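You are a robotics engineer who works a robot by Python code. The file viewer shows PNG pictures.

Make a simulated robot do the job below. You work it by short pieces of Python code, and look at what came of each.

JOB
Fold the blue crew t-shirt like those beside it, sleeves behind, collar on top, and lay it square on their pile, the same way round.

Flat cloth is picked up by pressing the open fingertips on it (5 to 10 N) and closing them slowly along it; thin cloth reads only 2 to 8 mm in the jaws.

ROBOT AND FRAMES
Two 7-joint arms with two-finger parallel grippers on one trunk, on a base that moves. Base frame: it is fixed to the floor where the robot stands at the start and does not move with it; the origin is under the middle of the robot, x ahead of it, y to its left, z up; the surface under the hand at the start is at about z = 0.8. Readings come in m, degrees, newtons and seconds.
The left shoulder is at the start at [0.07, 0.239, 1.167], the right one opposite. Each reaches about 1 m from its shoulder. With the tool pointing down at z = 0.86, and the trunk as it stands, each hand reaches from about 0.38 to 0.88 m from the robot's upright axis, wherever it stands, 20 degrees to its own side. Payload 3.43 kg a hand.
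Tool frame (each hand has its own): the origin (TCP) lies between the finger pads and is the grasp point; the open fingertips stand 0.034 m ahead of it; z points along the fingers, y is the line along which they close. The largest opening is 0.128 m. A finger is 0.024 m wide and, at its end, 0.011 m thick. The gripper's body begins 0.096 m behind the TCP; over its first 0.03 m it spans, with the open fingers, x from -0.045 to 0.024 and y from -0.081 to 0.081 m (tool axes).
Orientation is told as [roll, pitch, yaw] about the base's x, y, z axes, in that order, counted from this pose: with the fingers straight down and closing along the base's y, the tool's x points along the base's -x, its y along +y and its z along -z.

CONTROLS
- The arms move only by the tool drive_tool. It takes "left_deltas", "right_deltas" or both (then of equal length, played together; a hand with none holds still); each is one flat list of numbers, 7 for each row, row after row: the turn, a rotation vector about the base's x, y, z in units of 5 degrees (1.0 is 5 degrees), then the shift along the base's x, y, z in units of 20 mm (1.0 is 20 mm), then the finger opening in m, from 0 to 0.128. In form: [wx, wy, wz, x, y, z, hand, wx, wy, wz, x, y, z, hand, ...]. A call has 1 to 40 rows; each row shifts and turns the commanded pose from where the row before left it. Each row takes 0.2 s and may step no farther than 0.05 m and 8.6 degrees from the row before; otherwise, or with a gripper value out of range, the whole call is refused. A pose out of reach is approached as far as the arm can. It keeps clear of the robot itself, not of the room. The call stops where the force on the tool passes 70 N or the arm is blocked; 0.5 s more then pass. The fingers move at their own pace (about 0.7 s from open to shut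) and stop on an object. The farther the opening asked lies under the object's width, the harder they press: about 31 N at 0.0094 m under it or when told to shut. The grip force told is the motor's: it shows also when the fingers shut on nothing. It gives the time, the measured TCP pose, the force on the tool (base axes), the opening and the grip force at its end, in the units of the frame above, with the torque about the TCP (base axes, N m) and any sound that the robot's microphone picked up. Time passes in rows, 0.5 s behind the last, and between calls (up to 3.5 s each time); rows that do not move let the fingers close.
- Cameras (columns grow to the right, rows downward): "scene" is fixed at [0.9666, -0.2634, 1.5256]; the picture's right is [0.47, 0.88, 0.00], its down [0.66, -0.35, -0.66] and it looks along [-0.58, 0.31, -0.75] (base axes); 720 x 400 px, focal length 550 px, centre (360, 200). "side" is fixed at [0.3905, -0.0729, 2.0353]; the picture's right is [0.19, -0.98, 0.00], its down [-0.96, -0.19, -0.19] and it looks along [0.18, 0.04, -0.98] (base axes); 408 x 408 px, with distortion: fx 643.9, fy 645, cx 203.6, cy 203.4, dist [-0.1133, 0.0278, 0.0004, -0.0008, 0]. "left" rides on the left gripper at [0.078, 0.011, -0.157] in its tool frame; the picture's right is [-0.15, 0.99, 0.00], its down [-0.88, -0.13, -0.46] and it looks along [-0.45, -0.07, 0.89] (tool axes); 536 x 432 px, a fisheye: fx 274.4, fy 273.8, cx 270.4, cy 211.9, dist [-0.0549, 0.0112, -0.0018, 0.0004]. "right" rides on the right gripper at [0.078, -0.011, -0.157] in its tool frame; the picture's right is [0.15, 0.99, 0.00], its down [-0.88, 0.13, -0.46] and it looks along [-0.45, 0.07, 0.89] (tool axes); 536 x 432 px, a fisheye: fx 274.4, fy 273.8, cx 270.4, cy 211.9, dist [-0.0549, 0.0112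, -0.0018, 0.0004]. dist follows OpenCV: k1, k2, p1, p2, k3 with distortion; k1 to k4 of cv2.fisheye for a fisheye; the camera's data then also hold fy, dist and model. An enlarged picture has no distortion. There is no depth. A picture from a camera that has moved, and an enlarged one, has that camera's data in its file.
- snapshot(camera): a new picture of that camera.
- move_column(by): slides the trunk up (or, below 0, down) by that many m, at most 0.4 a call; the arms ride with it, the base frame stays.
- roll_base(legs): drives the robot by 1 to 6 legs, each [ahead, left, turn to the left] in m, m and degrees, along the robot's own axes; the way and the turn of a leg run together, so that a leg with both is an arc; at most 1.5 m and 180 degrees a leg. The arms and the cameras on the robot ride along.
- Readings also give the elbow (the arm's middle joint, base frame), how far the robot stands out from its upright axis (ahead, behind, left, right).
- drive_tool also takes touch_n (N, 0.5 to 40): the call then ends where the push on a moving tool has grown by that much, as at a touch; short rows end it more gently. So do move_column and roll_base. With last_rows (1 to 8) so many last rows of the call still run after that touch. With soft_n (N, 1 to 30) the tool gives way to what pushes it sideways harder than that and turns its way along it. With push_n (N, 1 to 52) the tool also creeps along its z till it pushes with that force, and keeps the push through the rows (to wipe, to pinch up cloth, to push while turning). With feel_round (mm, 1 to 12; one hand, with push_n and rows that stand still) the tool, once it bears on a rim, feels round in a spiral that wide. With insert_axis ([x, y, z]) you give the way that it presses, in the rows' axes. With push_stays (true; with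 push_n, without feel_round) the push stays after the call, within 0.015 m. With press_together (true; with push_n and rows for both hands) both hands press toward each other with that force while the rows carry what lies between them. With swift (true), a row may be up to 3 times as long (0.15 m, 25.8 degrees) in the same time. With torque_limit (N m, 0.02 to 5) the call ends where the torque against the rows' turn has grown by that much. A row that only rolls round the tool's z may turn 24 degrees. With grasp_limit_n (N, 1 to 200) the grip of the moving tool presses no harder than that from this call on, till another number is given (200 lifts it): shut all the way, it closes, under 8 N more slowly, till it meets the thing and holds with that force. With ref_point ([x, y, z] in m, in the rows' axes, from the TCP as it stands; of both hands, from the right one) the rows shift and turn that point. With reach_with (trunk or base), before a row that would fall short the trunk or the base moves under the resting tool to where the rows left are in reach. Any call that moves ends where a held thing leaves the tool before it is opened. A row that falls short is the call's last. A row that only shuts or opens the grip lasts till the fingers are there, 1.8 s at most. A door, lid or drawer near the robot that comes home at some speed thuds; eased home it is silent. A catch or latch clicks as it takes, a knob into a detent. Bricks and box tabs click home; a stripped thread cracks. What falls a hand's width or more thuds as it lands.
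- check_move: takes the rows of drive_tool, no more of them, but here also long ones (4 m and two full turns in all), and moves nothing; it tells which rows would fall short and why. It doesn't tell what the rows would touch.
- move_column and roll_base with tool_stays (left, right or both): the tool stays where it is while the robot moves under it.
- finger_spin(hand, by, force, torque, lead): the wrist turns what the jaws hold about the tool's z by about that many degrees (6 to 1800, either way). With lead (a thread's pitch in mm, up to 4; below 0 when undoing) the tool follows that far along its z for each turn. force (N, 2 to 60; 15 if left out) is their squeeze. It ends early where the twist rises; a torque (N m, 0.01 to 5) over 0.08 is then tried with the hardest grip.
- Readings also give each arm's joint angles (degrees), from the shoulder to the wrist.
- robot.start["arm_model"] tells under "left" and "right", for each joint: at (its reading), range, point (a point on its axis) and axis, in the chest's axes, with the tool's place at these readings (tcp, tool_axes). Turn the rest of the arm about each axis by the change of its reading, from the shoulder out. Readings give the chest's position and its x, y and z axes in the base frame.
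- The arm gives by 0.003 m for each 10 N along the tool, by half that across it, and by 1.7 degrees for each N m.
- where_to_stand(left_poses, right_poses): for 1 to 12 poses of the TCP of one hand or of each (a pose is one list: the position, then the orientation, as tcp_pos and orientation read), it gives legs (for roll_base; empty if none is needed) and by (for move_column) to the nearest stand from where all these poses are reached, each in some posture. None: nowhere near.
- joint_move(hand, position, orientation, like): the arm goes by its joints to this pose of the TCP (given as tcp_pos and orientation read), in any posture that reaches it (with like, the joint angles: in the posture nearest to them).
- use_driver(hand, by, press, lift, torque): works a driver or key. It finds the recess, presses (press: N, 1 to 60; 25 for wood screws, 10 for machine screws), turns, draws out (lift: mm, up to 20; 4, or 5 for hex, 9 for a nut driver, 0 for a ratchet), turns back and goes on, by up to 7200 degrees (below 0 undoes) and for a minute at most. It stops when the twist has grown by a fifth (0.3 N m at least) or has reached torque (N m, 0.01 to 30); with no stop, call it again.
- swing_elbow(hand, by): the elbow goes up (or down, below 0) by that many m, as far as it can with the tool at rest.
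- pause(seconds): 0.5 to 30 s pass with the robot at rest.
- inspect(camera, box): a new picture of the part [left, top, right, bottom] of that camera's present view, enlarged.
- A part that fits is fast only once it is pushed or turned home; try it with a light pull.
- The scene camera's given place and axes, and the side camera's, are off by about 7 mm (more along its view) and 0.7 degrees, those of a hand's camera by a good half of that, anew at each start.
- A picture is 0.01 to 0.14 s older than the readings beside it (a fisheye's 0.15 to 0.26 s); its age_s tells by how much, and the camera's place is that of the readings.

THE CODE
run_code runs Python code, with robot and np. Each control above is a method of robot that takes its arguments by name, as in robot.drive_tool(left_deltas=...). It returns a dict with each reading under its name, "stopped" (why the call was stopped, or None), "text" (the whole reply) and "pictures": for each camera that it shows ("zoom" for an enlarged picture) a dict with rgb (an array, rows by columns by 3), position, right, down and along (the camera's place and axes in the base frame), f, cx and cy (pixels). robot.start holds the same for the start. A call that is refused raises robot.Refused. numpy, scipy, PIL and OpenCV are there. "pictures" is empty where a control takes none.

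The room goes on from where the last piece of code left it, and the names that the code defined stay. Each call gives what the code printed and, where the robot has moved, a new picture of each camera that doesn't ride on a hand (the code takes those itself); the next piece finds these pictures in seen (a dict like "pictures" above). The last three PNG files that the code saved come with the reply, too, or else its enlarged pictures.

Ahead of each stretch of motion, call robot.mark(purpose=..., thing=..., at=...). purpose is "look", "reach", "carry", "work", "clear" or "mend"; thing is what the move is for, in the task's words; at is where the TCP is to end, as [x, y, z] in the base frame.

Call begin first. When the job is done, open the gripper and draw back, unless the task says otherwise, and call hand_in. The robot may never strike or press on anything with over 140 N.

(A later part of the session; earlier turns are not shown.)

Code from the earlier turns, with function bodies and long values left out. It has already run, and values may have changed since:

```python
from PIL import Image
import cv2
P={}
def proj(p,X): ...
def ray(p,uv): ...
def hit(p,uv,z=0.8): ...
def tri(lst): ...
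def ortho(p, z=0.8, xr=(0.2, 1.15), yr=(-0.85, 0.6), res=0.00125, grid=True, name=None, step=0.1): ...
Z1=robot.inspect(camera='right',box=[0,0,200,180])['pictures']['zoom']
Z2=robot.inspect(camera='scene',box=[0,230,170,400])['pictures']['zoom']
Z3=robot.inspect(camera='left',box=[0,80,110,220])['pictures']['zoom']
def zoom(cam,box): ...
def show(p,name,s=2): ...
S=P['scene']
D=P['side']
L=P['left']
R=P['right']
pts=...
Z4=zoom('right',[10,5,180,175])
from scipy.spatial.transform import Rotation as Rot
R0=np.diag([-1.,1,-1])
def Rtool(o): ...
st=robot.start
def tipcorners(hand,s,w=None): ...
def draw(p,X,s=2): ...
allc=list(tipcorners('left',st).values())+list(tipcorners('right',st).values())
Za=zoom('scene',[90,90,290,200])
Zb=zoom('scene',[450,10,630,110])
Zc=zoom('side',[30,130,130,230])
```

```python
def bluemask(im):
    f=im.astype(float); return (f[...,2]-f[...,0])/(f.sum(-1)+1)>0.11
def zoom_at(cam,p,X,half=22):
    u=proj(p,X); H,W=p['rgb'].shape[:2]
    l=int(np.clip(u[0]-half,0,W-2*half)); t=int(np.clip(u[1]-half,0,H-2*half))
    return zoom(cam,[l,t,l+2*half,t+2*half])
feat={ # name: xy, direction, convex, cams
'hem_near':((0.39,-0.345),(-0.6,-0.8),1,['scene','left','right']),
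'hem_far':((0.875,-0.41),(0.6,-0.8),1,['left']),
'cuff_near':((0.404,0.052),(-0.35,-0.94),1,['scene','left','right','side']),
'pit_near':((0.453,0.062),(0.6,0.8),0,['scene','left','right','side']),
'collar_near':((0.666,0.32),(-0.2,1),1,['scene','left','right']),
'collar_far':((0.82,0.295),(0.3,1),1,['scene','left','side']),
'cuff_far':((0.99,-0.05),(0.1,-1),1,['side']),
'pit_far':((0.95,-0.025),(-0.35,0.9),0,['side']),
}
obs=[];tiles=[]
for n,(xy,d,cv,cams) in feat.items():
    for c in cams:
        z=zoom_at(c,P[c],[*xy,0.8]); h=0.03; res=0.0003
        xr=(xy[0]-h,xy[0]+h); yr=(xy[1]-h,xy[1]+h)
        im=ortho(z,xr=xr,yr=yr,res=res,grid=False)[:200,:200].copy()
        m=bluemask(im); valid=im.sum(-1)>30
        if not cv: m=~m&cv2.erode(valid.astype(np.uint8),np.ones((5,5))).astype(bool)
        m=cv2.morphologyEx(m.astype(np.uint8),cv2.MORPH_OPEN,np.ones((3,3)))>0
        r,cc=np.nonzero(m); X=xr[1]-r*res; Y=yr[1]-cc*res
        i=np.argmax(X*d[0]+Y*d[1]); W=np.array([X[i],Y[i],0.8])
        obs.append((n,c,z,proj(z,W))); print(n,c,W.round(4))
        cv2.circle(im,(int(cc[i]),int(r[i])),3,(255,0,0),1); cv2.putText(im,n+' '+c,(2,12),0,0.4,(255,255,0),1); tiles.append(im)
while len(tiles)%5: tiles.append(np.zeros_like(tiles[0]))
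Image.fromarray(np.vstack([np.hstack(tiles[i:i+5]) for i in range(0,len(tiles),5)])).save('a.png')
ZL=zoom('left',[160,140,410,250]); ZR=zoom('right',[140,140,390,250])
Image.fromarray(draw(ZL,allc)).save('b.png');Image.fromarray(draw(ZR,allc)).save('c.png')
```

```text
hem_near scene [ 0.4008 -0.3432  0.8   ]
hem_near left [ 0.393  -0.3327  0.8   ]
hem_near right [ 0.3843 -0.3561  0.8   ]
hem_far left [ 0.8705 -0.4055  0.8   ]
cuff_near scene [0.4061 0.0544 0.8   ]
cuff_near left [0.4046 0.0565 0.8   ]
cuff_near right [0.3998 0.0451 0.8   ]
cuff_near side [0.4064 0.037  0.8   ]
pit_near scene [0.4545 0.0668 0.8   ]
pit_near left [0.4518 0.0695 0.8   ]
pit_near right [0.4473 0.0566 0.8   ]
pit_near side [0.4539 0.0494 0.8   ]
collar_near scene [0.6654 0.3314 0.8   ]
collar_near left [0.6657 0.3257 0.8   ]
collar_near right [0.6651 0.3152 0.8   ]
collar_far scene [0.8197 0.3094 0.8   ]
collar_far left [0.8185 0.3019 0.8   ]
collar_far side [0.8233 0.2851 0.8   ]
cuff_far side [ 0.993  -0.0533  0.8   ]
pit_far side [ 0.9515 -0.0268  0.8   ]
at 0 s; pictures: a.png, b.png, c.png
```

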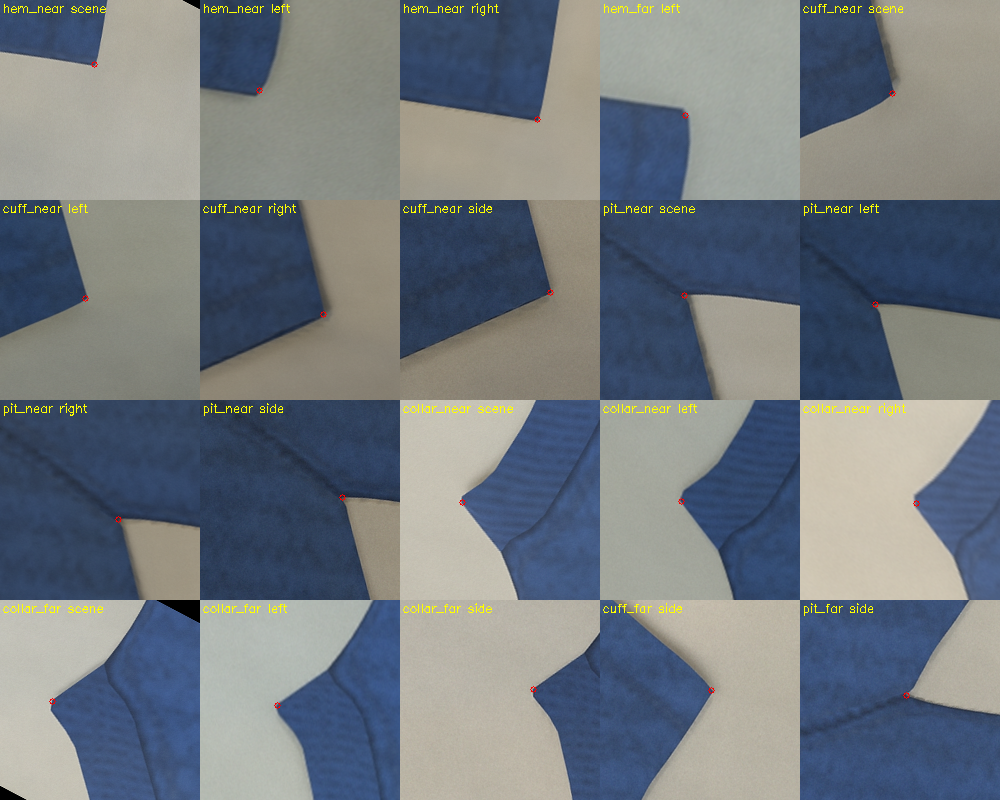

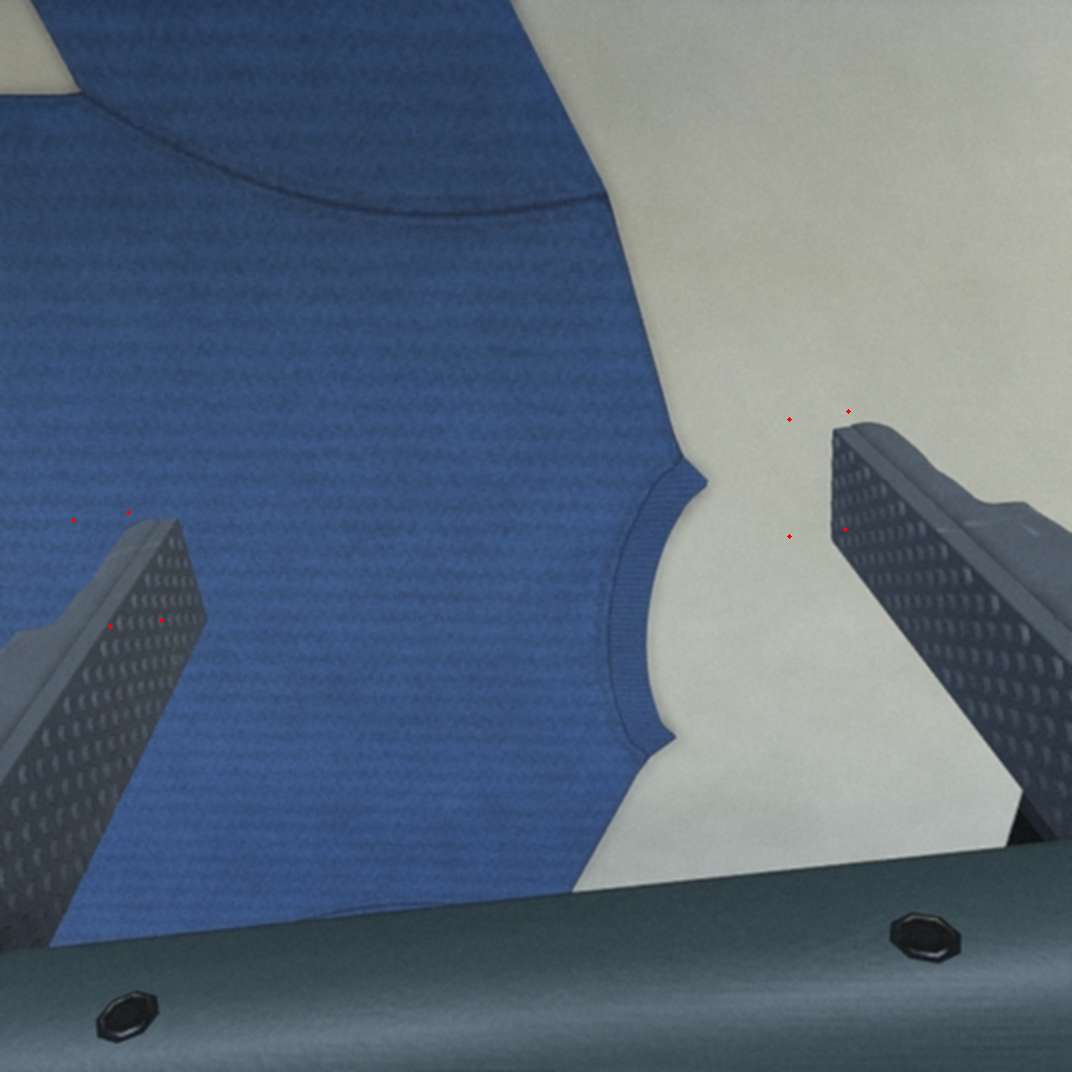

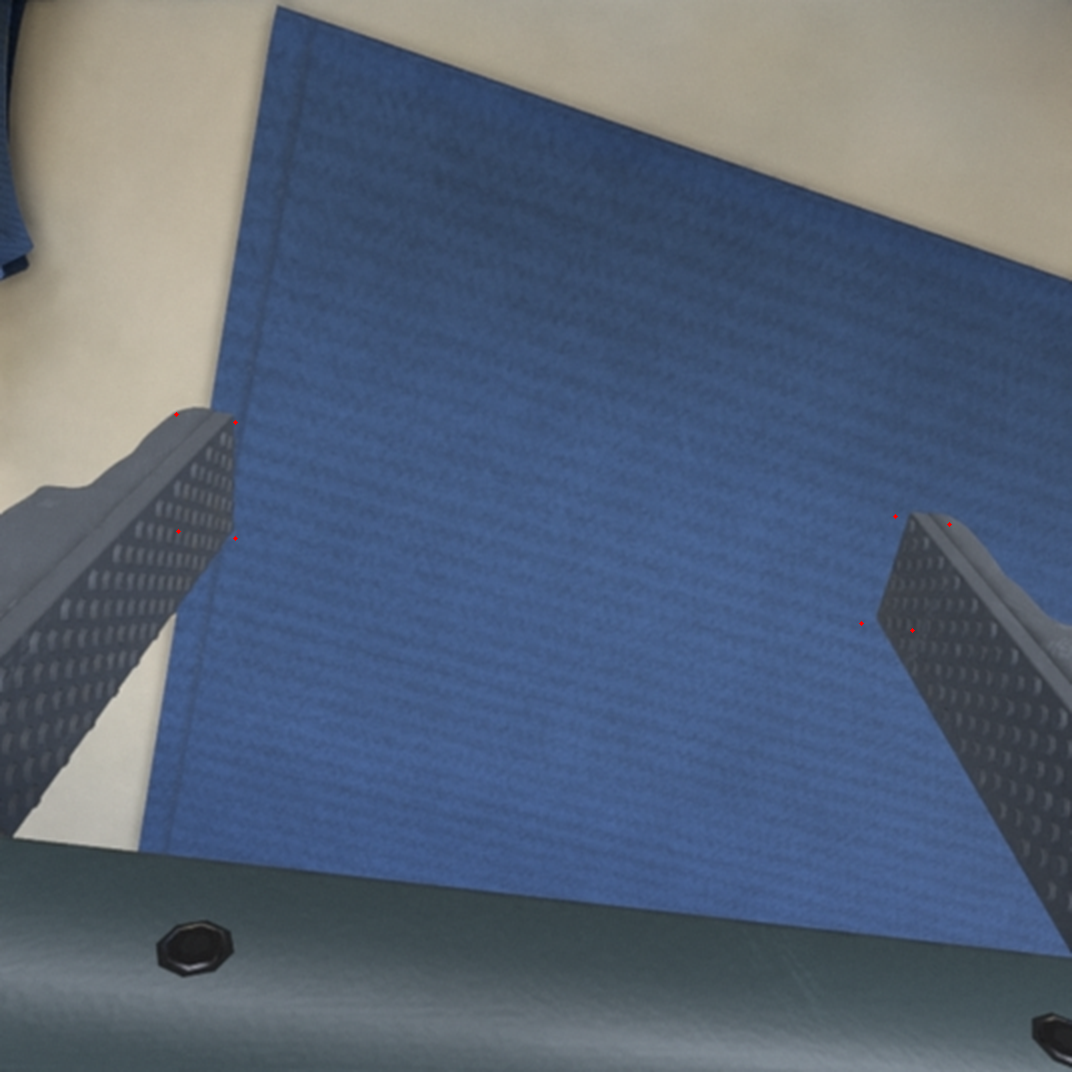

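```python
from scipy.optimize import least_squares
def tp(hand,sx,sy,s=st):
    return np.array(s[hand+'_tcp_pos'])+Rtool(s[hand+'_orientation'])@np.array([sx*0.0112,sy*s[hand+'_width']/2,0.034])
h2=lambda u:(np.array(u)+0.5)/2-0.5
known=[('left',ZL,tp('left',1,-1),h2((177,519))),('left',ZL,tp('left',-1,-1),h2((207,620))),('left',ZL,tp('left',1,1),h2((834,430))),('left',ZL,tp('left',-1,1),h2((833,539))),
('right',ZR,tp('right',1,-1),h2((234,418))),('right',ZR,tp('right',-1,-1),h2((233,531))),('right',ZR,tp('right',1,1),h2((910,514))),('right',ZR,tp('right',-1,1),h2((877,616))),
('scene',Za,tp('right',-1,-1),h2((352,677))),('scene',Za,tp('right',-1,1),h2((1152,393))),
('scene',Zb,tp('left',-1,-1),h2((481,627))),('scene',Zb,tp('left',-1,1),h2((1108,386))),('scene',Zb,tp('left',1,1),h2((1011,318))),
('side',Zc,tp('left',-1,-1),h2((461,408))),('side',Zc,tp('left',1,-1),h2((433,525)))]
cams=['scene','side','left','right']
def corr(p,c6):
    q=dict(p); B=np.stack([p['right'],p['down'],p['along']],1)
    q['position']=p['position']+B@c6[:3]; B2=B@Rot.from_rotvec(c6[3:]).as_matrix()
    q['right'],q['down'],q['along']=B2.T; return q
names=list(feat)
def resid(x):
    C={c:x[6*i:6*i+6] for i,c in enumerate(cams)}; zt=x[24]; pt=x[25:].reshape(-1,2); r=[]
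    for c in cams:
        k=1 if c in('scene','side') else 0.6
        r+=list(C[c][:3]/(np.array([.005,.005,.009])*k))+list(C[c][3:]/np.radians(0.5*k))
    r.append((zt-0.803)/0.008)
    for n,c,z,uv in obs:
        q=corr(z,C[c]); r+=list((hit(q,uv,zt)[:2]-pt[names.index(n)])/(0.003 if (n[:3]=='hem' and c=='left') else 0.0012))
    for c,z,X,uv in known:
        q=corr(z,C[c]); d=(X-q['position'])@q['along']
        r+=list((proj(q,X)-uv)*d/z['f']/(0.0005 if c in('left','right') else 0.0012))
    return np.array(r)
x0=np.r_[np.zeros(24),0.8,np.array([feat[n][0] for n in names]).ravel()]
sol=least_squares(resid,x0,x_scale=0.01); x=sol.x
CAL={c:x[6*i:6*i+6] for i,c in enumerate(cams)}; ZT=x[24]
for c in cams: print(c,(CAL[c][:3]*1000).round(1),np.degrees(CAL[c][3:]).round(2))
print('zt',ZT,'rms',np.sqrt((sol.fun**2).mean()),abs(sol.fun).max())
F={n:x[25:].reshape(-1,2)[i] for i,n in enumerate(names)}
for n in F: print(n,F[n].round(4))
ang=lambda v:np.degrees(np.arctan2(v[1],v[0]))
for a,b in [('hem_near','hem_far'),('pit_near','pit_far'),('cuff_near','cuff_far'),('collar_near','collar_far'),('hem_near','pit_near'),('hem_far','pit_far')]:
    print(a,b,np.linalg.norm(F[b]-F[a]).round(4),ang(F[b]-F[a]).round(2))
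for n,l in {'pc_near':[(corr(Z2,CAL['scene']),(192,105)),(corr(Z4,CAL['right']),h2((878,757)))],'pc_far':[(corr(Z2,CAL['scene']),(192,315)),(corr(Z4,CAL['right']),h2((860,972)))],
 'neck':[(corr(Z2,CAL['scene']),(159,344)),(corr(Z4,CAL['right']),h2((836,990)))],'neck2':[(corr(Z2,CAL['scene']),(171,94)),(corr(Z4,CAL['right']),h2((856,724)))]}.items(): print(n,tri(l))
```

```text
scene [-6.4 -5.  -0.7] [-0.29 -0.3   0.85]
side [-17.6  -2.6  -7.2] [-0.29  0.34 -0.22]
left [-8.2 -0.4 -2.2] [ 0.1  -0.2  -0.16]
right [-3.1  1.4  5.4] [ 0.26  0.45 -0.01]
zt 0.7976890461406863 rms 0.7757851673763216 3.528828109562352
hem_near [ 0.3864 -0.3545]
hem_far [ 0.8719 -0.4224]
cuff_near [0.3998 0.0454]
pit_near [0.4478 0.0577]
collar_near [0.6637 0.3169]
collar_far [0.8172 0.2944]
cuff_far [ 0.9899 -0.0433]
pit_far [ 0.948  -0.0167]
hem_near hem_far 0.4902 -7.97
pit_near pit_far 0.5058 -8.46
cuff_near cuff_far 0.5967 -8.55
collar_near collar_far 0.1551 -8.36
hem_near pit_near 0.4167 81.54
hem_far pit_far 0.4128 79.37
pc_near (array([ 0.35177241, -0.42877077,  0.83649354]), [array([-1.2, -0.1]), array([0.5, 0.2])])
pc_far (array([ 0.49686156, -0.45517657,  0.83247998]), [array([-1.2,  0. ]), array([0.4, 0.1])])
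neck (array([ 0.51170523, -0.47158675,  0.8411394 ]), [array([-0.2, -0. ]), array([ 0.1, -0. ])])
neck2 (array([ 0.33622313, -0.44020378,  0.8371158 ]), [array([-3.2, -0.2]), array([1.5, 0.8])])
at 0 s; pictures: none, as the robot has not moved
```

```python
TH=np.radians(-8.4); U=np.array([np.cos(TH),np.sin(TH),0]); V=np.array([-np.sin(TH),np.cos(TH),0]); Zv=np.array([0,0,1.])
def W(u,v,z): return u*U+v*V+z*Zv
def UV(X): X=np.array(X,float); return np.array([X[:2]@U[:2],X[:2]@V[:2]]+list(X[2:]))
def snap(c): return corr(robot.snapshot(camera=c)['pictures'][c],CAL[c])
def czoom(c,box): return corr(zoom(c,box),CAL[c])
def tab(p):
    q=dict(p)
    for k in('position','right','down','along'): q[k]=UV(p[k])
    return q
def ortT(p,z=None,ur=(0.25,1.15),vr=(-0.85,0.65),res=0.00125,name=None,step=0.1,grid=True):
    return ortho(tab(p),z=ZT if z is None else z,xr=ur,yr=vr,res=res,name=name,step=step,grid=grid)
for n in F: print(n,UV(F[n]).round(4))
ortT(corr(Z4,CAL['right']),z=0.838,ur=(0.28,0.7),vr=(-0.85,-0.27),res=0.0006,name='a.png',step=0.05)
ortT(corr(D,CAL['side']),name='b.png',ur=(0.25,1.15),vr=(-0.45,0.55),res=0.001)
Z5=czoom('left',[100,0,330,60]); show(Z5,'c.png')
```

```text
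hem_near [ 0.4341 -0.2942]
hem_far [ 0.9243 -0.2905]
cuff_near [0.3889 0.1033]
pit_near [0.4345 0.1225]
collar_near [0.6103 0.4105]
collar_far [0.7654 0.4106]
cuff_far [0.9856 0.1018]
pit_far [0.9403 0.1219]
at 0 s; pictures: a.png, b.png, c.png
```

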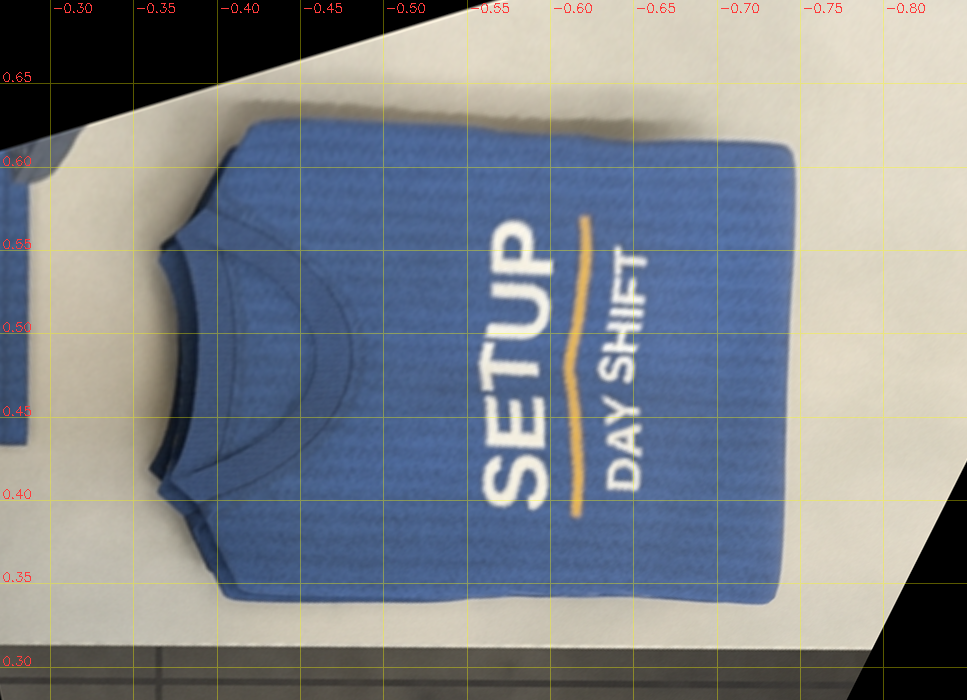

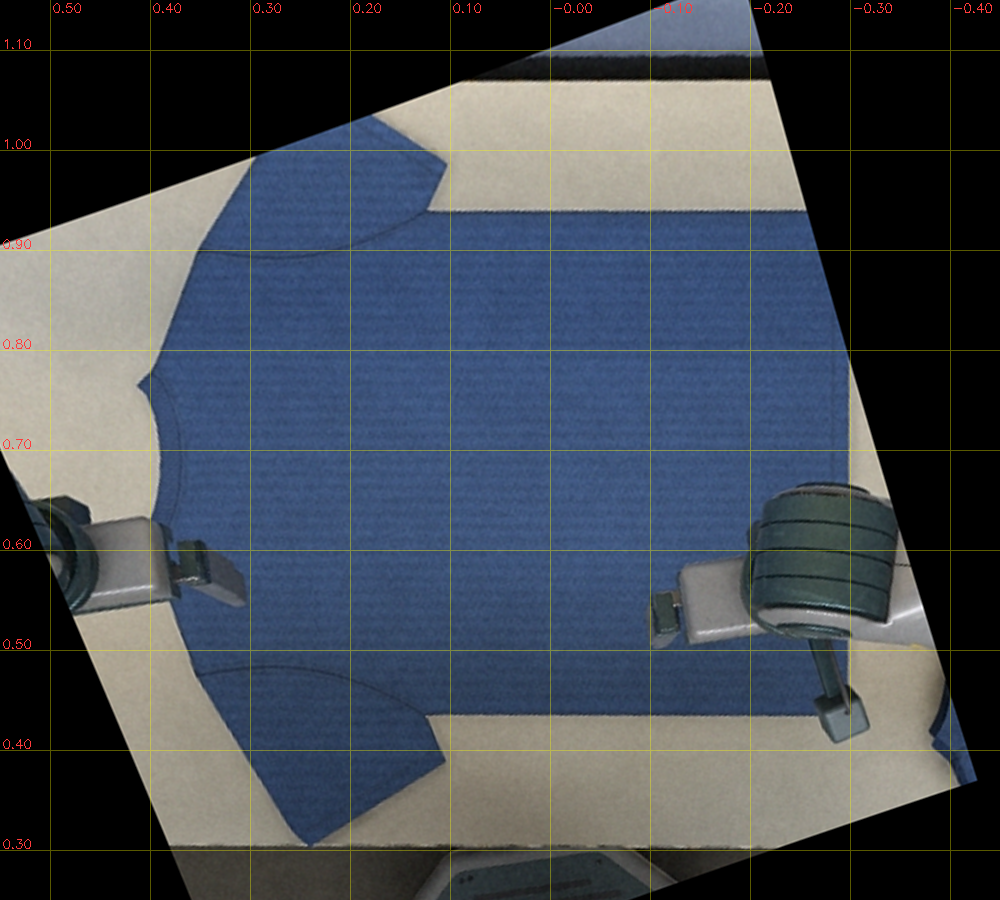

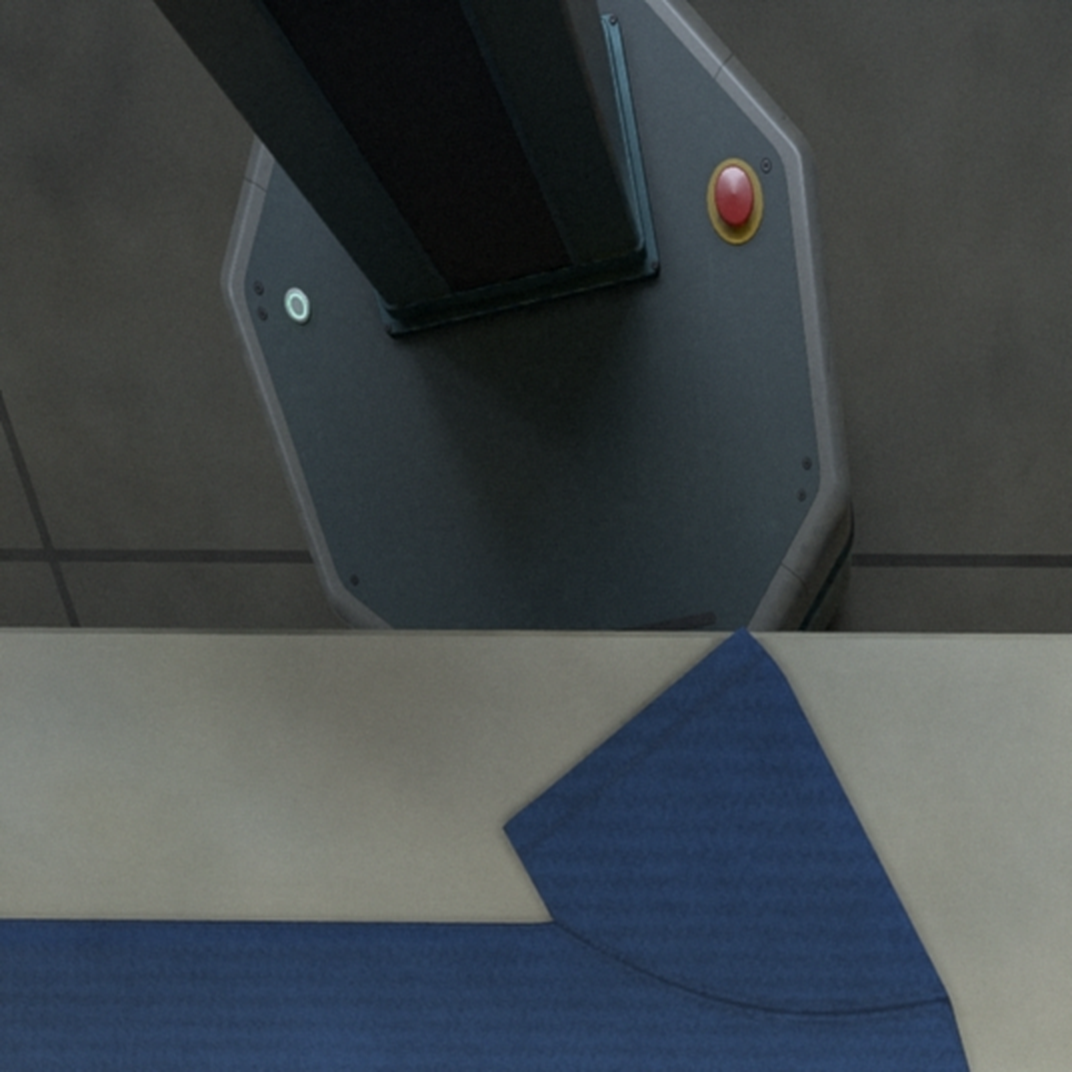

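```python
Z6=czoom('side',[270,0,408,90]); show(Z6,'a.png')
Z7=czoom('left',[430,200,536,380]); show(Z7,'b.png')
Z8=czoom('right',[0,170,110,350]); show(Z8,'c.png')
def pose(u,v,z,yaw): return list(W(u,v,z))+[0,0,yaw-8.4]
zz=ZT+0.036
for nm,l,r in [('near',[pose(.35,.232,zz,90),pose(.72,.232,zz,90)],[pose(.465,-.275,zz,-90),pose(.61,-.275,zz,-90)]),
               ('far',[pose(1.025,.232,zz,90),pose(.655,.232,zz,90)],[pose(.91,-.275,zz,-90),pose(.76,-.275,zz,-90)])]:
    print(nm,robot.where_to_stand(left_poses=l,right_poses=r)['text'])
```

```text
near legs: [[0.15, 0.0, 0.0]]
by: 0.2
far legs: [[0.3, 0.075, 0.0], [0.0, 0.0, -15.0]]
by: 0.0
at 0 s; pictures: scene, side, a.png, b.png, c.png
```

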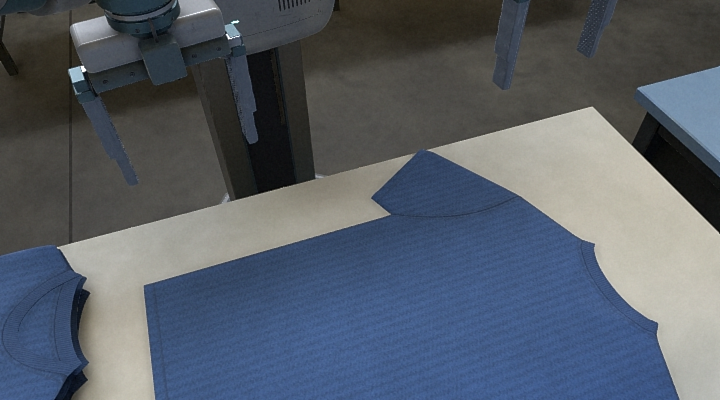

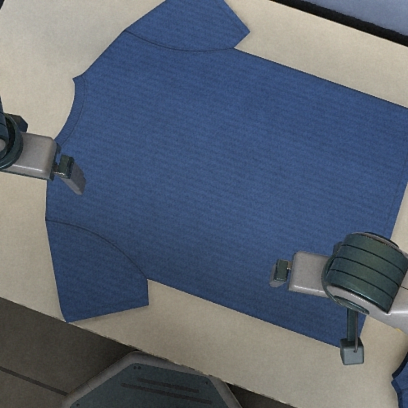

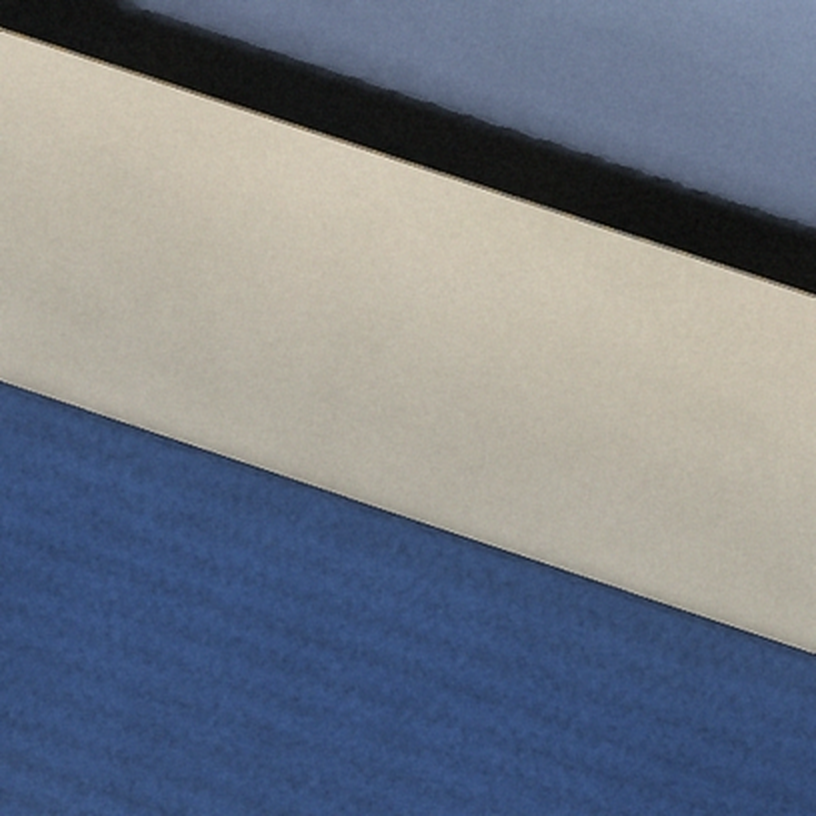

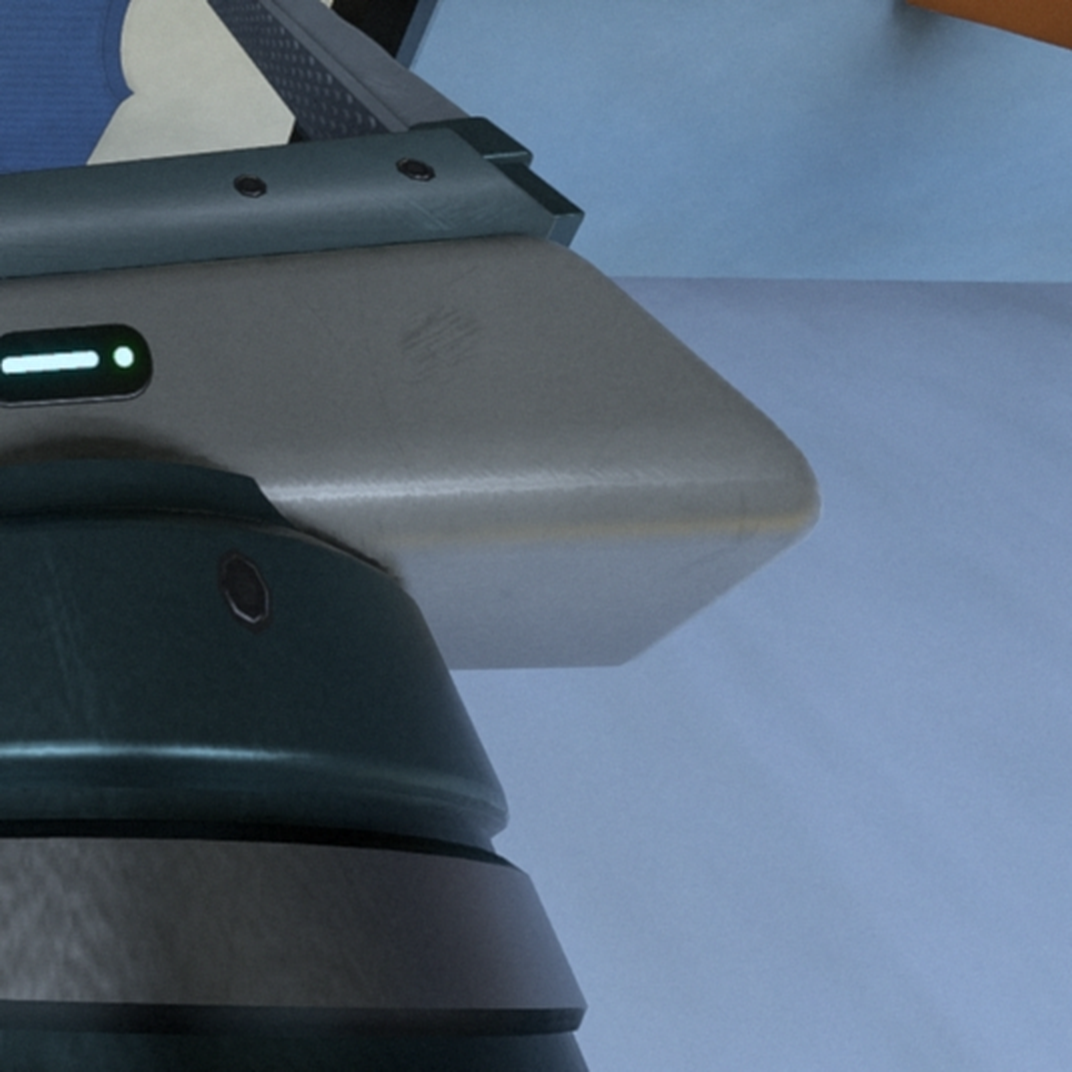

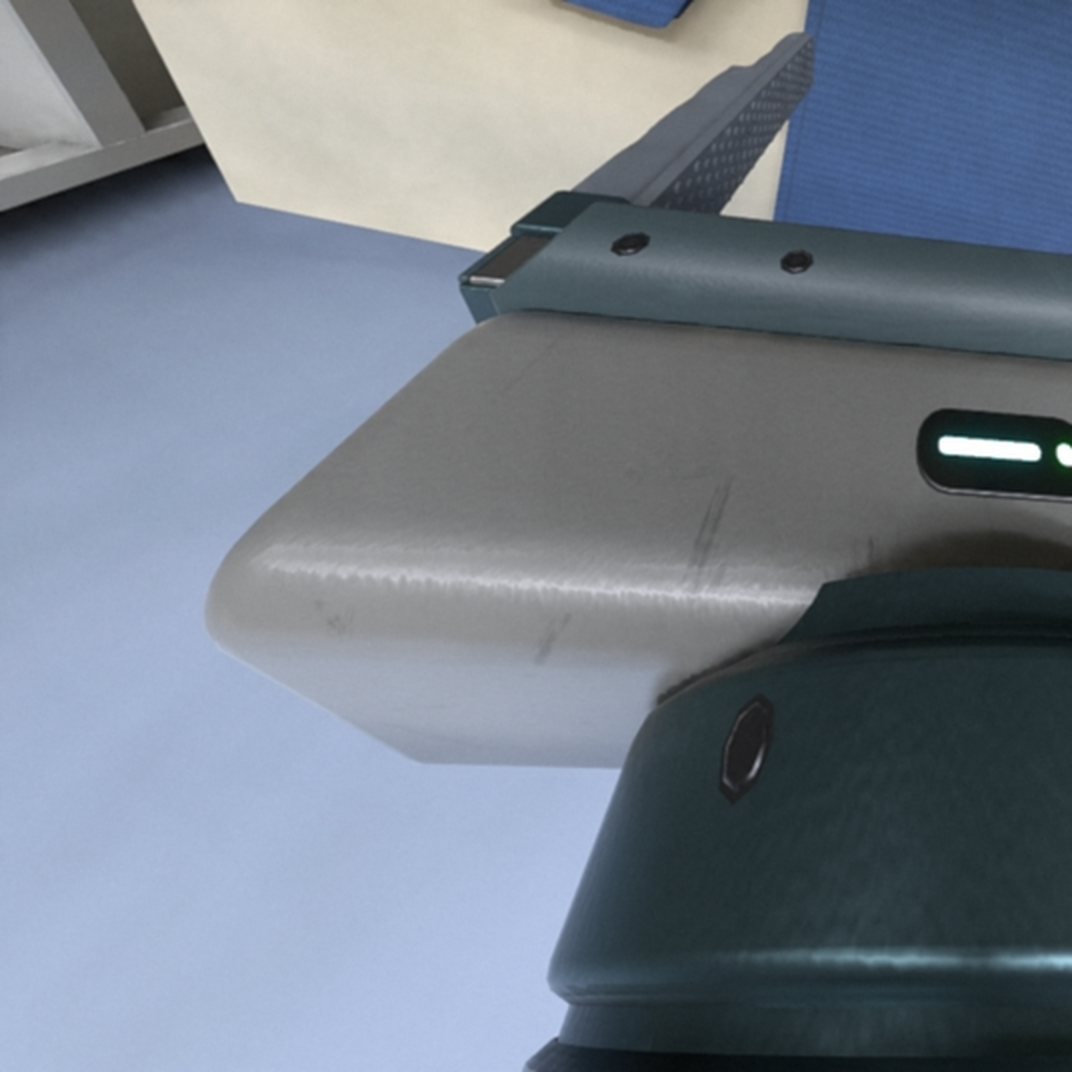

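```python
from scipy.spatial.transform import Slerp
def ori(yaw,lu=0,lv=0):
    "tool rotation: yaw in the table's axes; body leaning toward +u by lu, toward +v by lv (deg)"
    return Rot.from_rotvec(np.radians(lu)*V-np.radians(lv)*U)*Rot.from_euler('z',yaw-8.4,degrees=True)
def tip_pose(u,v,h,yaw,lu=0,lv=0,w=0.0):
    r=ori(yaw,lu,lv); return (W(u,v,ZT+h)+r.apply([0,0,0.034]),r,w)
LAST=dict(robot.start)
def cur(hand,s=None):
    s=LAST if s is None else s
    return (np.array(s[hand+'_tcp_pos']),Rot.from_euler('xyz',s[hand+'_orientation'],degrees=True),s[hand+'_width'])
def rows(p0,seq):
    out=[];a=p0
    for b in seq:
        out+=list(np.degrees((b[1]*a[1].inv()).as_rotvec())/5)+list((b[0]-a[0])/0.02)+[float(np.clip(b[2],0,0.128))]; a=b
    return [float(x) for x in out]
def lerp(a,b,t):
    return (a[0]+(b[0]-a[0])*t,Rot.from_rotvec((b[1]*a[1].inv()).as_rotvec()*t)*a[1],a[2]+(b[2]-a[2])*t)
def ease(n,k=0.6):
    t=np.arange(1,n+1)/n; return (1-k)*t+k*(1-np.cos(np.pi*t))/2
def line(a,b,n,k=0.6): return [lerp(a,b,t) for t in ease(n,k)]
def chk(l=None,r=None,l0=None,r0=None):
    kw={}
    if l: kw['left_deltas']=rows(l0 or cur('left'),l)
    if r: kw['right_deltas']=rows(r0 or cur('right'),r)
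    t=robot.check_move(**kw)['text']; print(t); return t
print(hit(corr(Z7,np.zeros(6)),h2((800,279)),0.8)@U, tri([(corr(S,CAL['scene']),(637,88)),(corr(L,CAL['left']),(469.5,60))]))
l=[tip_pose(.35,.232,.03,90,w=.05),tip_pose(.35,.232,0,90,w=.05),tip_pose(.45,.232,.1,90,10),tip_pose(.55,.232,.14,90,22),tip_pose(.65,.232,.1,90,35),tip_pose(.715,.232,.02,90,45),tip_pose(.77,.232,.07,90,45)]
r=[tip_pose(.465,-.275,.03,-90,w=.05),tip_pose(.465,-.275,0,-90,w=.05),tip_pose(.5,-.275,.04,-90,10),tip_pose(.55,-.275,.06,-90,22),tip_pose(.58,-.275,.04,-90,35),tip_pose(.61,-.275,.02,-90,45),tip_pose(.67,-.275,.07,-90,45)]
chk(l,r)
```

```text
1.1020434630414637 (array([0.41645132, 0.65564725, 0.81840274]), [array([-2.8,  1.2]), array([2.1, 1.3])])
left hand would fall short: row 5, 6, 7 (row 5: joint 6 at its end (1 is at the shoulder); short by 0.004 m and 0.0 degrees; no clear posture reaches the last pose from here; it does with the base 0.3 m ahead and 0.0 to the left; with reach_with the robot looks for a place from which the rows are in reach)
at 0 s; pictures: scene, side
```

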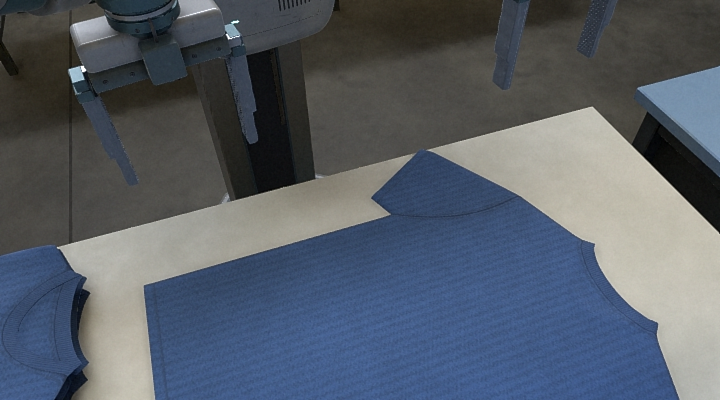

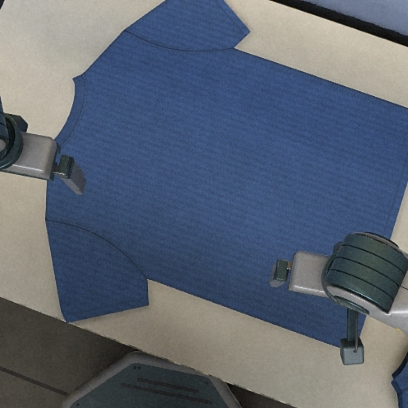

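```python
def equiv(seq,stand):
    "poses as they would lie for the present stand, were the robot at stand=(u,v,heading in table axes,dz)"
    x0,y0,h0=LAST['robot x, y, heading']; b=W(stand[0],stand[1],0)
    Rr=Rot.from_euler('z',h0-(stand[2]-8.4),degrees=True)
    return [(Rr.apply(p-b-stand[3]*Zv)+np.array([x0,y0,0]),Rr*r,w) for p,r,w in seq]
def test(l,r,stand):
    kw={}
    if l: kw['left_deltas']=rows(cur('left'),equiv(l,stand))
    if r: kw['right_deltas']=rows(cur('right'),equiv(r,stand))
    t=robot.check_move(**kw)['text']
    import re
    return ' | '.join(re.findall(r'(?:left|right) hand would fall short: row [^;]*;[^;]*',t)) or 'ok'
nl,nr=l,r
fl=[tip_pose(1.02,.232,.03,90,w=.05),tip_pose(1.02,.232,0,90,w=.05),tip_pose(.93,.232,.1,90,-10),tip_pose(.83,.232,.14,90,-22),tip_pose(.73,.232,.1,90,-35),tip_pose(.66,.232,.02,90,-45),tip_pose(.6,.232,.07,90,-45)]
fr=[tip_pose(.91,-.275,.03,-90,w=.05),tip_pose(.91,-.275,0,-90,w=.05),tip_pose(.87,-.275,.04,-90,-10),tip_pose(.83,-.275,.06,-90,-22),tip_pose(.79,-.275,.04,-90,-35),tip_pose(.76,-.275,.02,-90,-45),tip_pose(.7,-.275,.07,-90,-45)]
for stand in [(0.15,0,0,0.2),(0.2,0,0,0.2),(0.2,0,0,0.1),(0.22,0,0,0.25),(0.2,0.0,-10,0.2)]:
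    print('near',stand,test(nl,nr,stand))
for stand in [(0.15,0,-15,0),(0.18,0,-10,0),(0.2,0,0,0),(0.2,0,0,-0.05),(0.2,0,-10,0),(0.22,0,0,0),(0.22,0,-10,0.1),(0.2,0,-15,0.15)]:
    print('far',stand,test(fl,fr,stand))
# column's front: bottom corners on the base plate, and its edges in the scene picture
Sc=corr(S,CAL['scene']); Lc=corr(L,CAL['left'])
for uv in [(230,196),(314,178),(208,110),(306,100)]:
    print([hit(Sc,uv,z)[:2].round(3) for z in (0.3,0.5,0.7)])
for uv in [(385,305),(640,250),(150,0),(595,0)]:
    print([hit(Z5,h2(uv),z)[:2].round(3) for z in (0.2,0.3,0.4,0.6)])
```

```text
near (0.15, 0, 0, 0.2) left hand would fall short: row 1, 2, 3, 6, 7 (row 1: joint 4 at its end (1 is at the shoulder); short by 0.306 m and 47.0 degrees
near (0.2, 0, 0, 0.2) left hand would fall short: row 1, 2, 3 (row 1: joint 4 at its end (1 is at the shoulder); short by 0.359 m and 51.0 degrees | right hand would fall short: row 1, 2 (row 1: joint 4 at its end (1 is at the shoulder); short by 0.284 m and 50.0 degrees
near (0.2, 0, 0, 0.1) left hand would fall short: row 1, 2, 3, 4 (row 1: joint 4 at its end (1 is at the shoulder); short by 0.313 m and 51.0 degrees | right hand would fall short: row 1, 2, 3 (row 1: joint 4 at its end (1 is at the shoulder); short by 0.233 m and 50.0 degrees
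near (0.22, 0, 0, 0.25) left hand would fall short: row 1, 2, 3 (row 1: joint 4 at its end (1 is at the shoulder); short by 0.404 m and 54.0 degrees | right hand would fall short: row 1, 2 (row 1: joint 4 at its end (1 is at the shoulder); short by 0.339 m and 54.0 degrees
near (0.2, 0.0, -10, 0.2) left hand would fall short: row 1, 2, 3, 4 (row 1: joint 4 at its end (1 is at the shoulder); short by 0.401 m and 62.0 degrees
far (0.15, 0, -15, 0) left hand would fall short: row 5, 6, 7 (row 5: joint 4 at its end (1 is at the shoulder); short by 0.011 m and 1.0 degrees
far (0.18, 0, -10, 0) left hand would fall short: row 5, 6, 7 (row 5: joint 4 at its end (1 is at the shoulder); short by 0.02 m and 2.0 degrees
far (0.2, 0, 0, 0) left hand would fall short: row 5, 6, 7 (row 5: joint 4 at its end (1 is at the shoulder); short by 0.003 m and 0.0 degrees | right hand would fall short: row 7 (row 7: joint 4, 5 at its end (1 is at the shoulder); short by 0.05 m and 0.0 degrees
far (0.2, 0, 0, -0.05) left hand would fall short: row 5, 6, 7 (row 5: joint 4 at its end (1 is at the shoulder); short by 0.006 m and 1.0 degrees | right hand would fall short: row 7 (row 7: joint 4 at its end (1 is at the shoulder); short by 0.07 m and 0.0 degrees
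far (0.2, 0, -10, 0) left hand would fall short: row 5, 6, 7 (row 5: joint 4 at its end (1 is at the shoulder); short by 0.036 m and 4.0 degrees | right hand would fall short: row 7 (row 7: joint 4 at its end (1 is at the shoulder); short by 0.01 m and 0.0 degrees
far (0.22, 0, 0, 0) left hand would fall short: row 5, 6, 7 (row 5: joint 4 at its end (1 is at the shoulder); short by 0.019 m and 2.0 degrees | right hand would fall short: row 7 (row 7: joint 4, 5 at its end (1 is at the shoulder); short by 0.068 m and 0.0 degrees
far (0.22, 0, -10, 0.1) left hand would fall short: row 5, 6, 7 (row 5: joint 4 at its end (1 is at the shoulder); short by 0.03 m and 3.0 degrees | right hand would fall short: row 6, 7 (row 6: joint 5 at its end (1 is at the shoulder); short by 0.018 m and 4.0 degrees
far (0.2, 0, -15, 0.15) left hand would fall short: row 5, 6, 7 (row 5: joint 4, 5 at its end (1 is at the shoulder); short by 0.004 m and 0.0 degrees | right hand would fall short: row 6, 7 (row 6: joint 5 at its end (1 is at the shoulder); short by 0.02 m and 5.0 degrees
[array([-0.195, -0.109]), array([-0.007, -0.134]), array([ 0.181, -0.16 ])]
[array([-0.14 ,  0.144]), array([0.039, 0.077]), array([0.218, 0.01 ])]
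[array([-0.615, -0.041]), array([-0.358, -0.078]), array([-0.102, -0.115])]
[array([-0.498,  0.28 ]), array([-0.26 ,  0.191]), array([-0.023,  0.102])]
[array([-0.104, -0.135]), array([-0.052, -0.102]), array([ 0.  , -0.07]), array([ 0.105, -0.005])]
[array([-0.102,  0.114]), array([-0.05 ,  0.124]), array([0.002, 0.133]), array([0.106, 0.153])]
[array([-0.3  , -0.261]), array([-0.23 , -0.217]), array([-0.16 , -0.173]), array([-0.02 , -0.085])]
[array([-0.245,  0.113]), array([-0.18 ,  0.122]), array([-0.115,  0.132]), array([0.015, 0.152])]
at 0 s; pictures: scene, side
```

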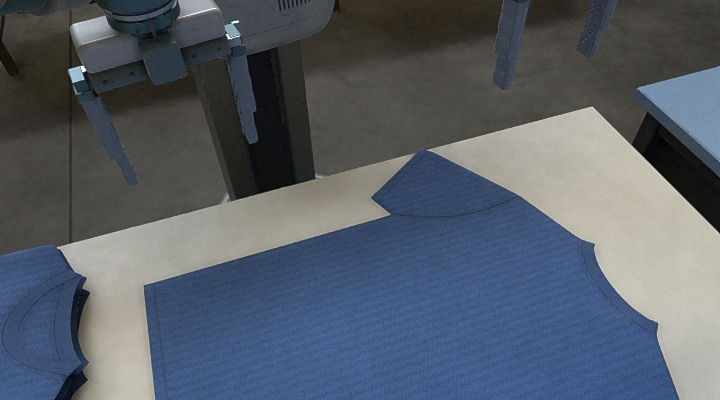

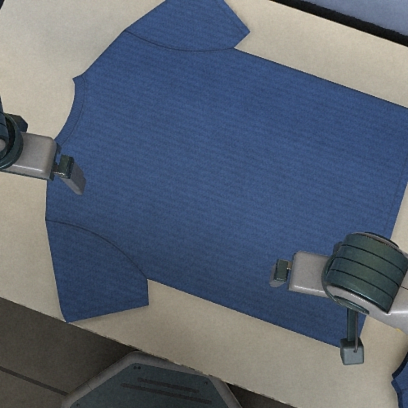

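```python
def nearpath(a):
    l=[tip_pose(.35,.232,.03,90,w=.05),tip_pose(.35,.232,0,90,w=.05),tip_pose(.45,.232,.1,90,a*.25),tip_pose(.55,.232,.14,90,a*.5),tip_pose(.65,.232,.1,90,a*.8),tip_pose(.715,.232,.02,90,a),tip_pose(.77,.232,.05,90,a*.8)]
    return l
for a in (20,25,30,35,40):
    for stand in [(0,0,8.4,0),(0,0,8.4,0.05),(0.06,0,0,0.05),(0.06,0,0,0.12),(0.1,0,0,0.12),(0.1,-0.08,0,0.12)]:
        print(a,stand,test(nearpath(a),nr,stand)[:170])
```

```text
20 (0, 0, 8.4, 0) left hand would fall short: row 6, 7 (row 6: the arm is stretched; short by 0.012 m and 0.0 degrees
20 (0, 0, 8.4, 0.05) left hand would fall short: row 6, 7 (row 6: the arm is stretched; short by 0.019 m and 1.0 degrees | right hand would fall short: row 7 (row 7: joint 3, 6 at its end (1 
20 (0.06, 0, 0, 0.05) left hand would fall short: row 1, 2, 3 (row 1: joint 4 at its end (1 is at the shoulder); short by 0.147 m and 32.0 degrees
20 (0.06, 0, 0, 0.12) left hand would fall short: row 1, 2 (row 1: joint 4 at its end (1 is at the shoulder); short by 0.158 m and 30.0 degrees
20 (0.1, 0, 0, 0.12) left hand would fall short: row 1, 2, 3 (row 1: joint 4 at its end (1 is at the shoulder); short by 0.215 m and 39.0 degrees
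20 (0.1, -0.08, 0, 0.12) left hand would fall short: row 1, 2, 3 (row 1: joint 4 at its end (1 is at the shoulder); short by 0.219 m and 39.0 degrees
25 (0, 0, 8.4, 0) left hand would fall short: row 6, 7 (row 6: the arm is stretched; short by 0.036 m and 2.0 degrees
25 (0, 0, 8.4, 0.05) left hand would fall short: row 6, 7 (row 6: the arm is stretched; short by 0.043 m and 2.0 degrees | right hand would fall short: row 7 (row 7: joint 3, 6 at its end (1 
25 (0.06, 0, 0, 0.05) left hand would fall short: row 1, 2, 3 (row 1: joint 4 at its end (1 is at the shoulder); short by 0.147 m and 32.0 degrees
25 (0.06, 0, 0, 0.12) left hand would fall short: row 1, 2 (row 1: joint 4 at its end (1 is at the shoulder); short by 0.158 m and 30.0 degrees
25 (0.1, 0, 0, 0.12) left hand would fall short: row 1, 2, 3 (row 1: joint 4 at its end (1 is at the shoulder); short by 0.215 m and 39.0 degrees
25 (0.1, -0.08, 0, 0.12) left hand would fall short: row 1, 2, 3 (row 1: joint 4 at its end (1 is at the shoulder); short by 0.219 m and 39.0 degrees
30 (0, 0, 8.4, 0) left hand would fall short: row 6, 7 (row 6: the arm is stretched; short by 0.059 m and 3.0 degrees
30 (0, 0, 8.4, 0.05) left hand would fall short: row 6, 7 (row 6: the arm is stretched; short by 0.065 m and 4.0 degrees | right hand would fall short: row 7 (row 7: joint 3, 6 at its end (1 
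30 (0.06, 0, 0, 0.05) left hand would fall short: row 1, 2, 3 (row 1: joint 4 at its end (1 is at the shoulder); short by 0.147 m and 32.0 degrees
30 (0.06, 0, 0, 0.12) left hand would fall short: row 1, 2, 7 (row 1: joint 4 at its end (1 is at the shoulder); short by 0.158 m and 30.0 degrees
30 (0.1, 0, 0, 0.12) left hand would fall short: row 1, 2, 3 (row 1: joint 4 at its end (1 is at the shoulder); short by 0.215 m and 39.0 degrees
30 (0.1, -0.08, 0, 0.12) left hand would fall short: row 1, 2, 3 (row 1: joint 4 at its end (1 is at the shoulder); short by 0.219 m and 39.0 degrees
35 (0, 0, 8.4, 0) left hand would fall short: row 6, 7 (row 6: joint 6 at its end (1 is at the shoulder); short by 0.079 m and 6.0 degrees
35 (0, 0, 8.4, 0.05) left hand would fall short: row 6, 7 (row 6: the arm is stretched; short by 0.085 m and 6.0 degrees | right hand would fall short: row 7 (row 7: joint 3, 6 at its end (1 
35 (0.06, 0, 0, 0.05) left hand would fall short: row 1, 2, 3, 7 (row 1: joint 4 at its end (1 is at the shoulder); short by 0.147 m and 32.0 degrees
35 (0.06, 0, 0, 0.12) left hand would fall short: row 1, 2, 6, 7 (row 1: joint 4 at its end (1 is at the shoulder); short by 0.158 m and 30.0 degrees
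35 (0.1, 0, 0, 0.12) left hand would fall short: row 1, 2, 3 (row 1: joint 4 at its end (1 is at the shoulder); short by 0.215 m and 39.0 degrees
35 (0.1, -0.08, 0, 0.12) left hand would fall short: row 1, 2, 3 (row 1: joint 4 at its end (1 is at the shoulder); short by 0.219 m and 39.0 degrees
40 (0, 0, 8.4, 0) left hand would fall short: row 6, 7 (row 6: joint 6 at its end (1 is at the shoulder); short by 0.099 m and 7.0 degrees
40 (0, 0, 8.4, 0.05) left hand would fall short: row 6, 7 (row 6: the arm is stretched; short by 0.103 m and 7.0 degrees | right hand would fall short: row 7 (row 7: joint 3, 6 at its end (1 
40 (0.06, 0, 0, 0.05) left hand would fall short: row 1, 2, 3, 6, 7 (row 1: joint 4 at its end (1 is at the shoulder); short by 0.147 m and 32.0 degrees
40 (0.06, 0, 0, 0.12) left hand would fall short: row 1, 2, 6, 7 (row 1: joint 4 at its end (1 is at the shoulder); short by 0.158 m and 30.0 degrees
40 (0.1, 0, 0, 0.12) left hand would fall short: row 1, 2, 3, 7 (row 1: joint 4 at its end (1 is at the shoulder); short by 0.215 m and 39.0 degrees
40 (0.1, -0.08, 0, 0.12) left hand would fall short: row 1, 2, 3, 7 (row 1: joint 4 at its end (1 is at the shoulder); short by 0.219 m and 39.0 degrees
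at 0 s; pictures: scene, side
```

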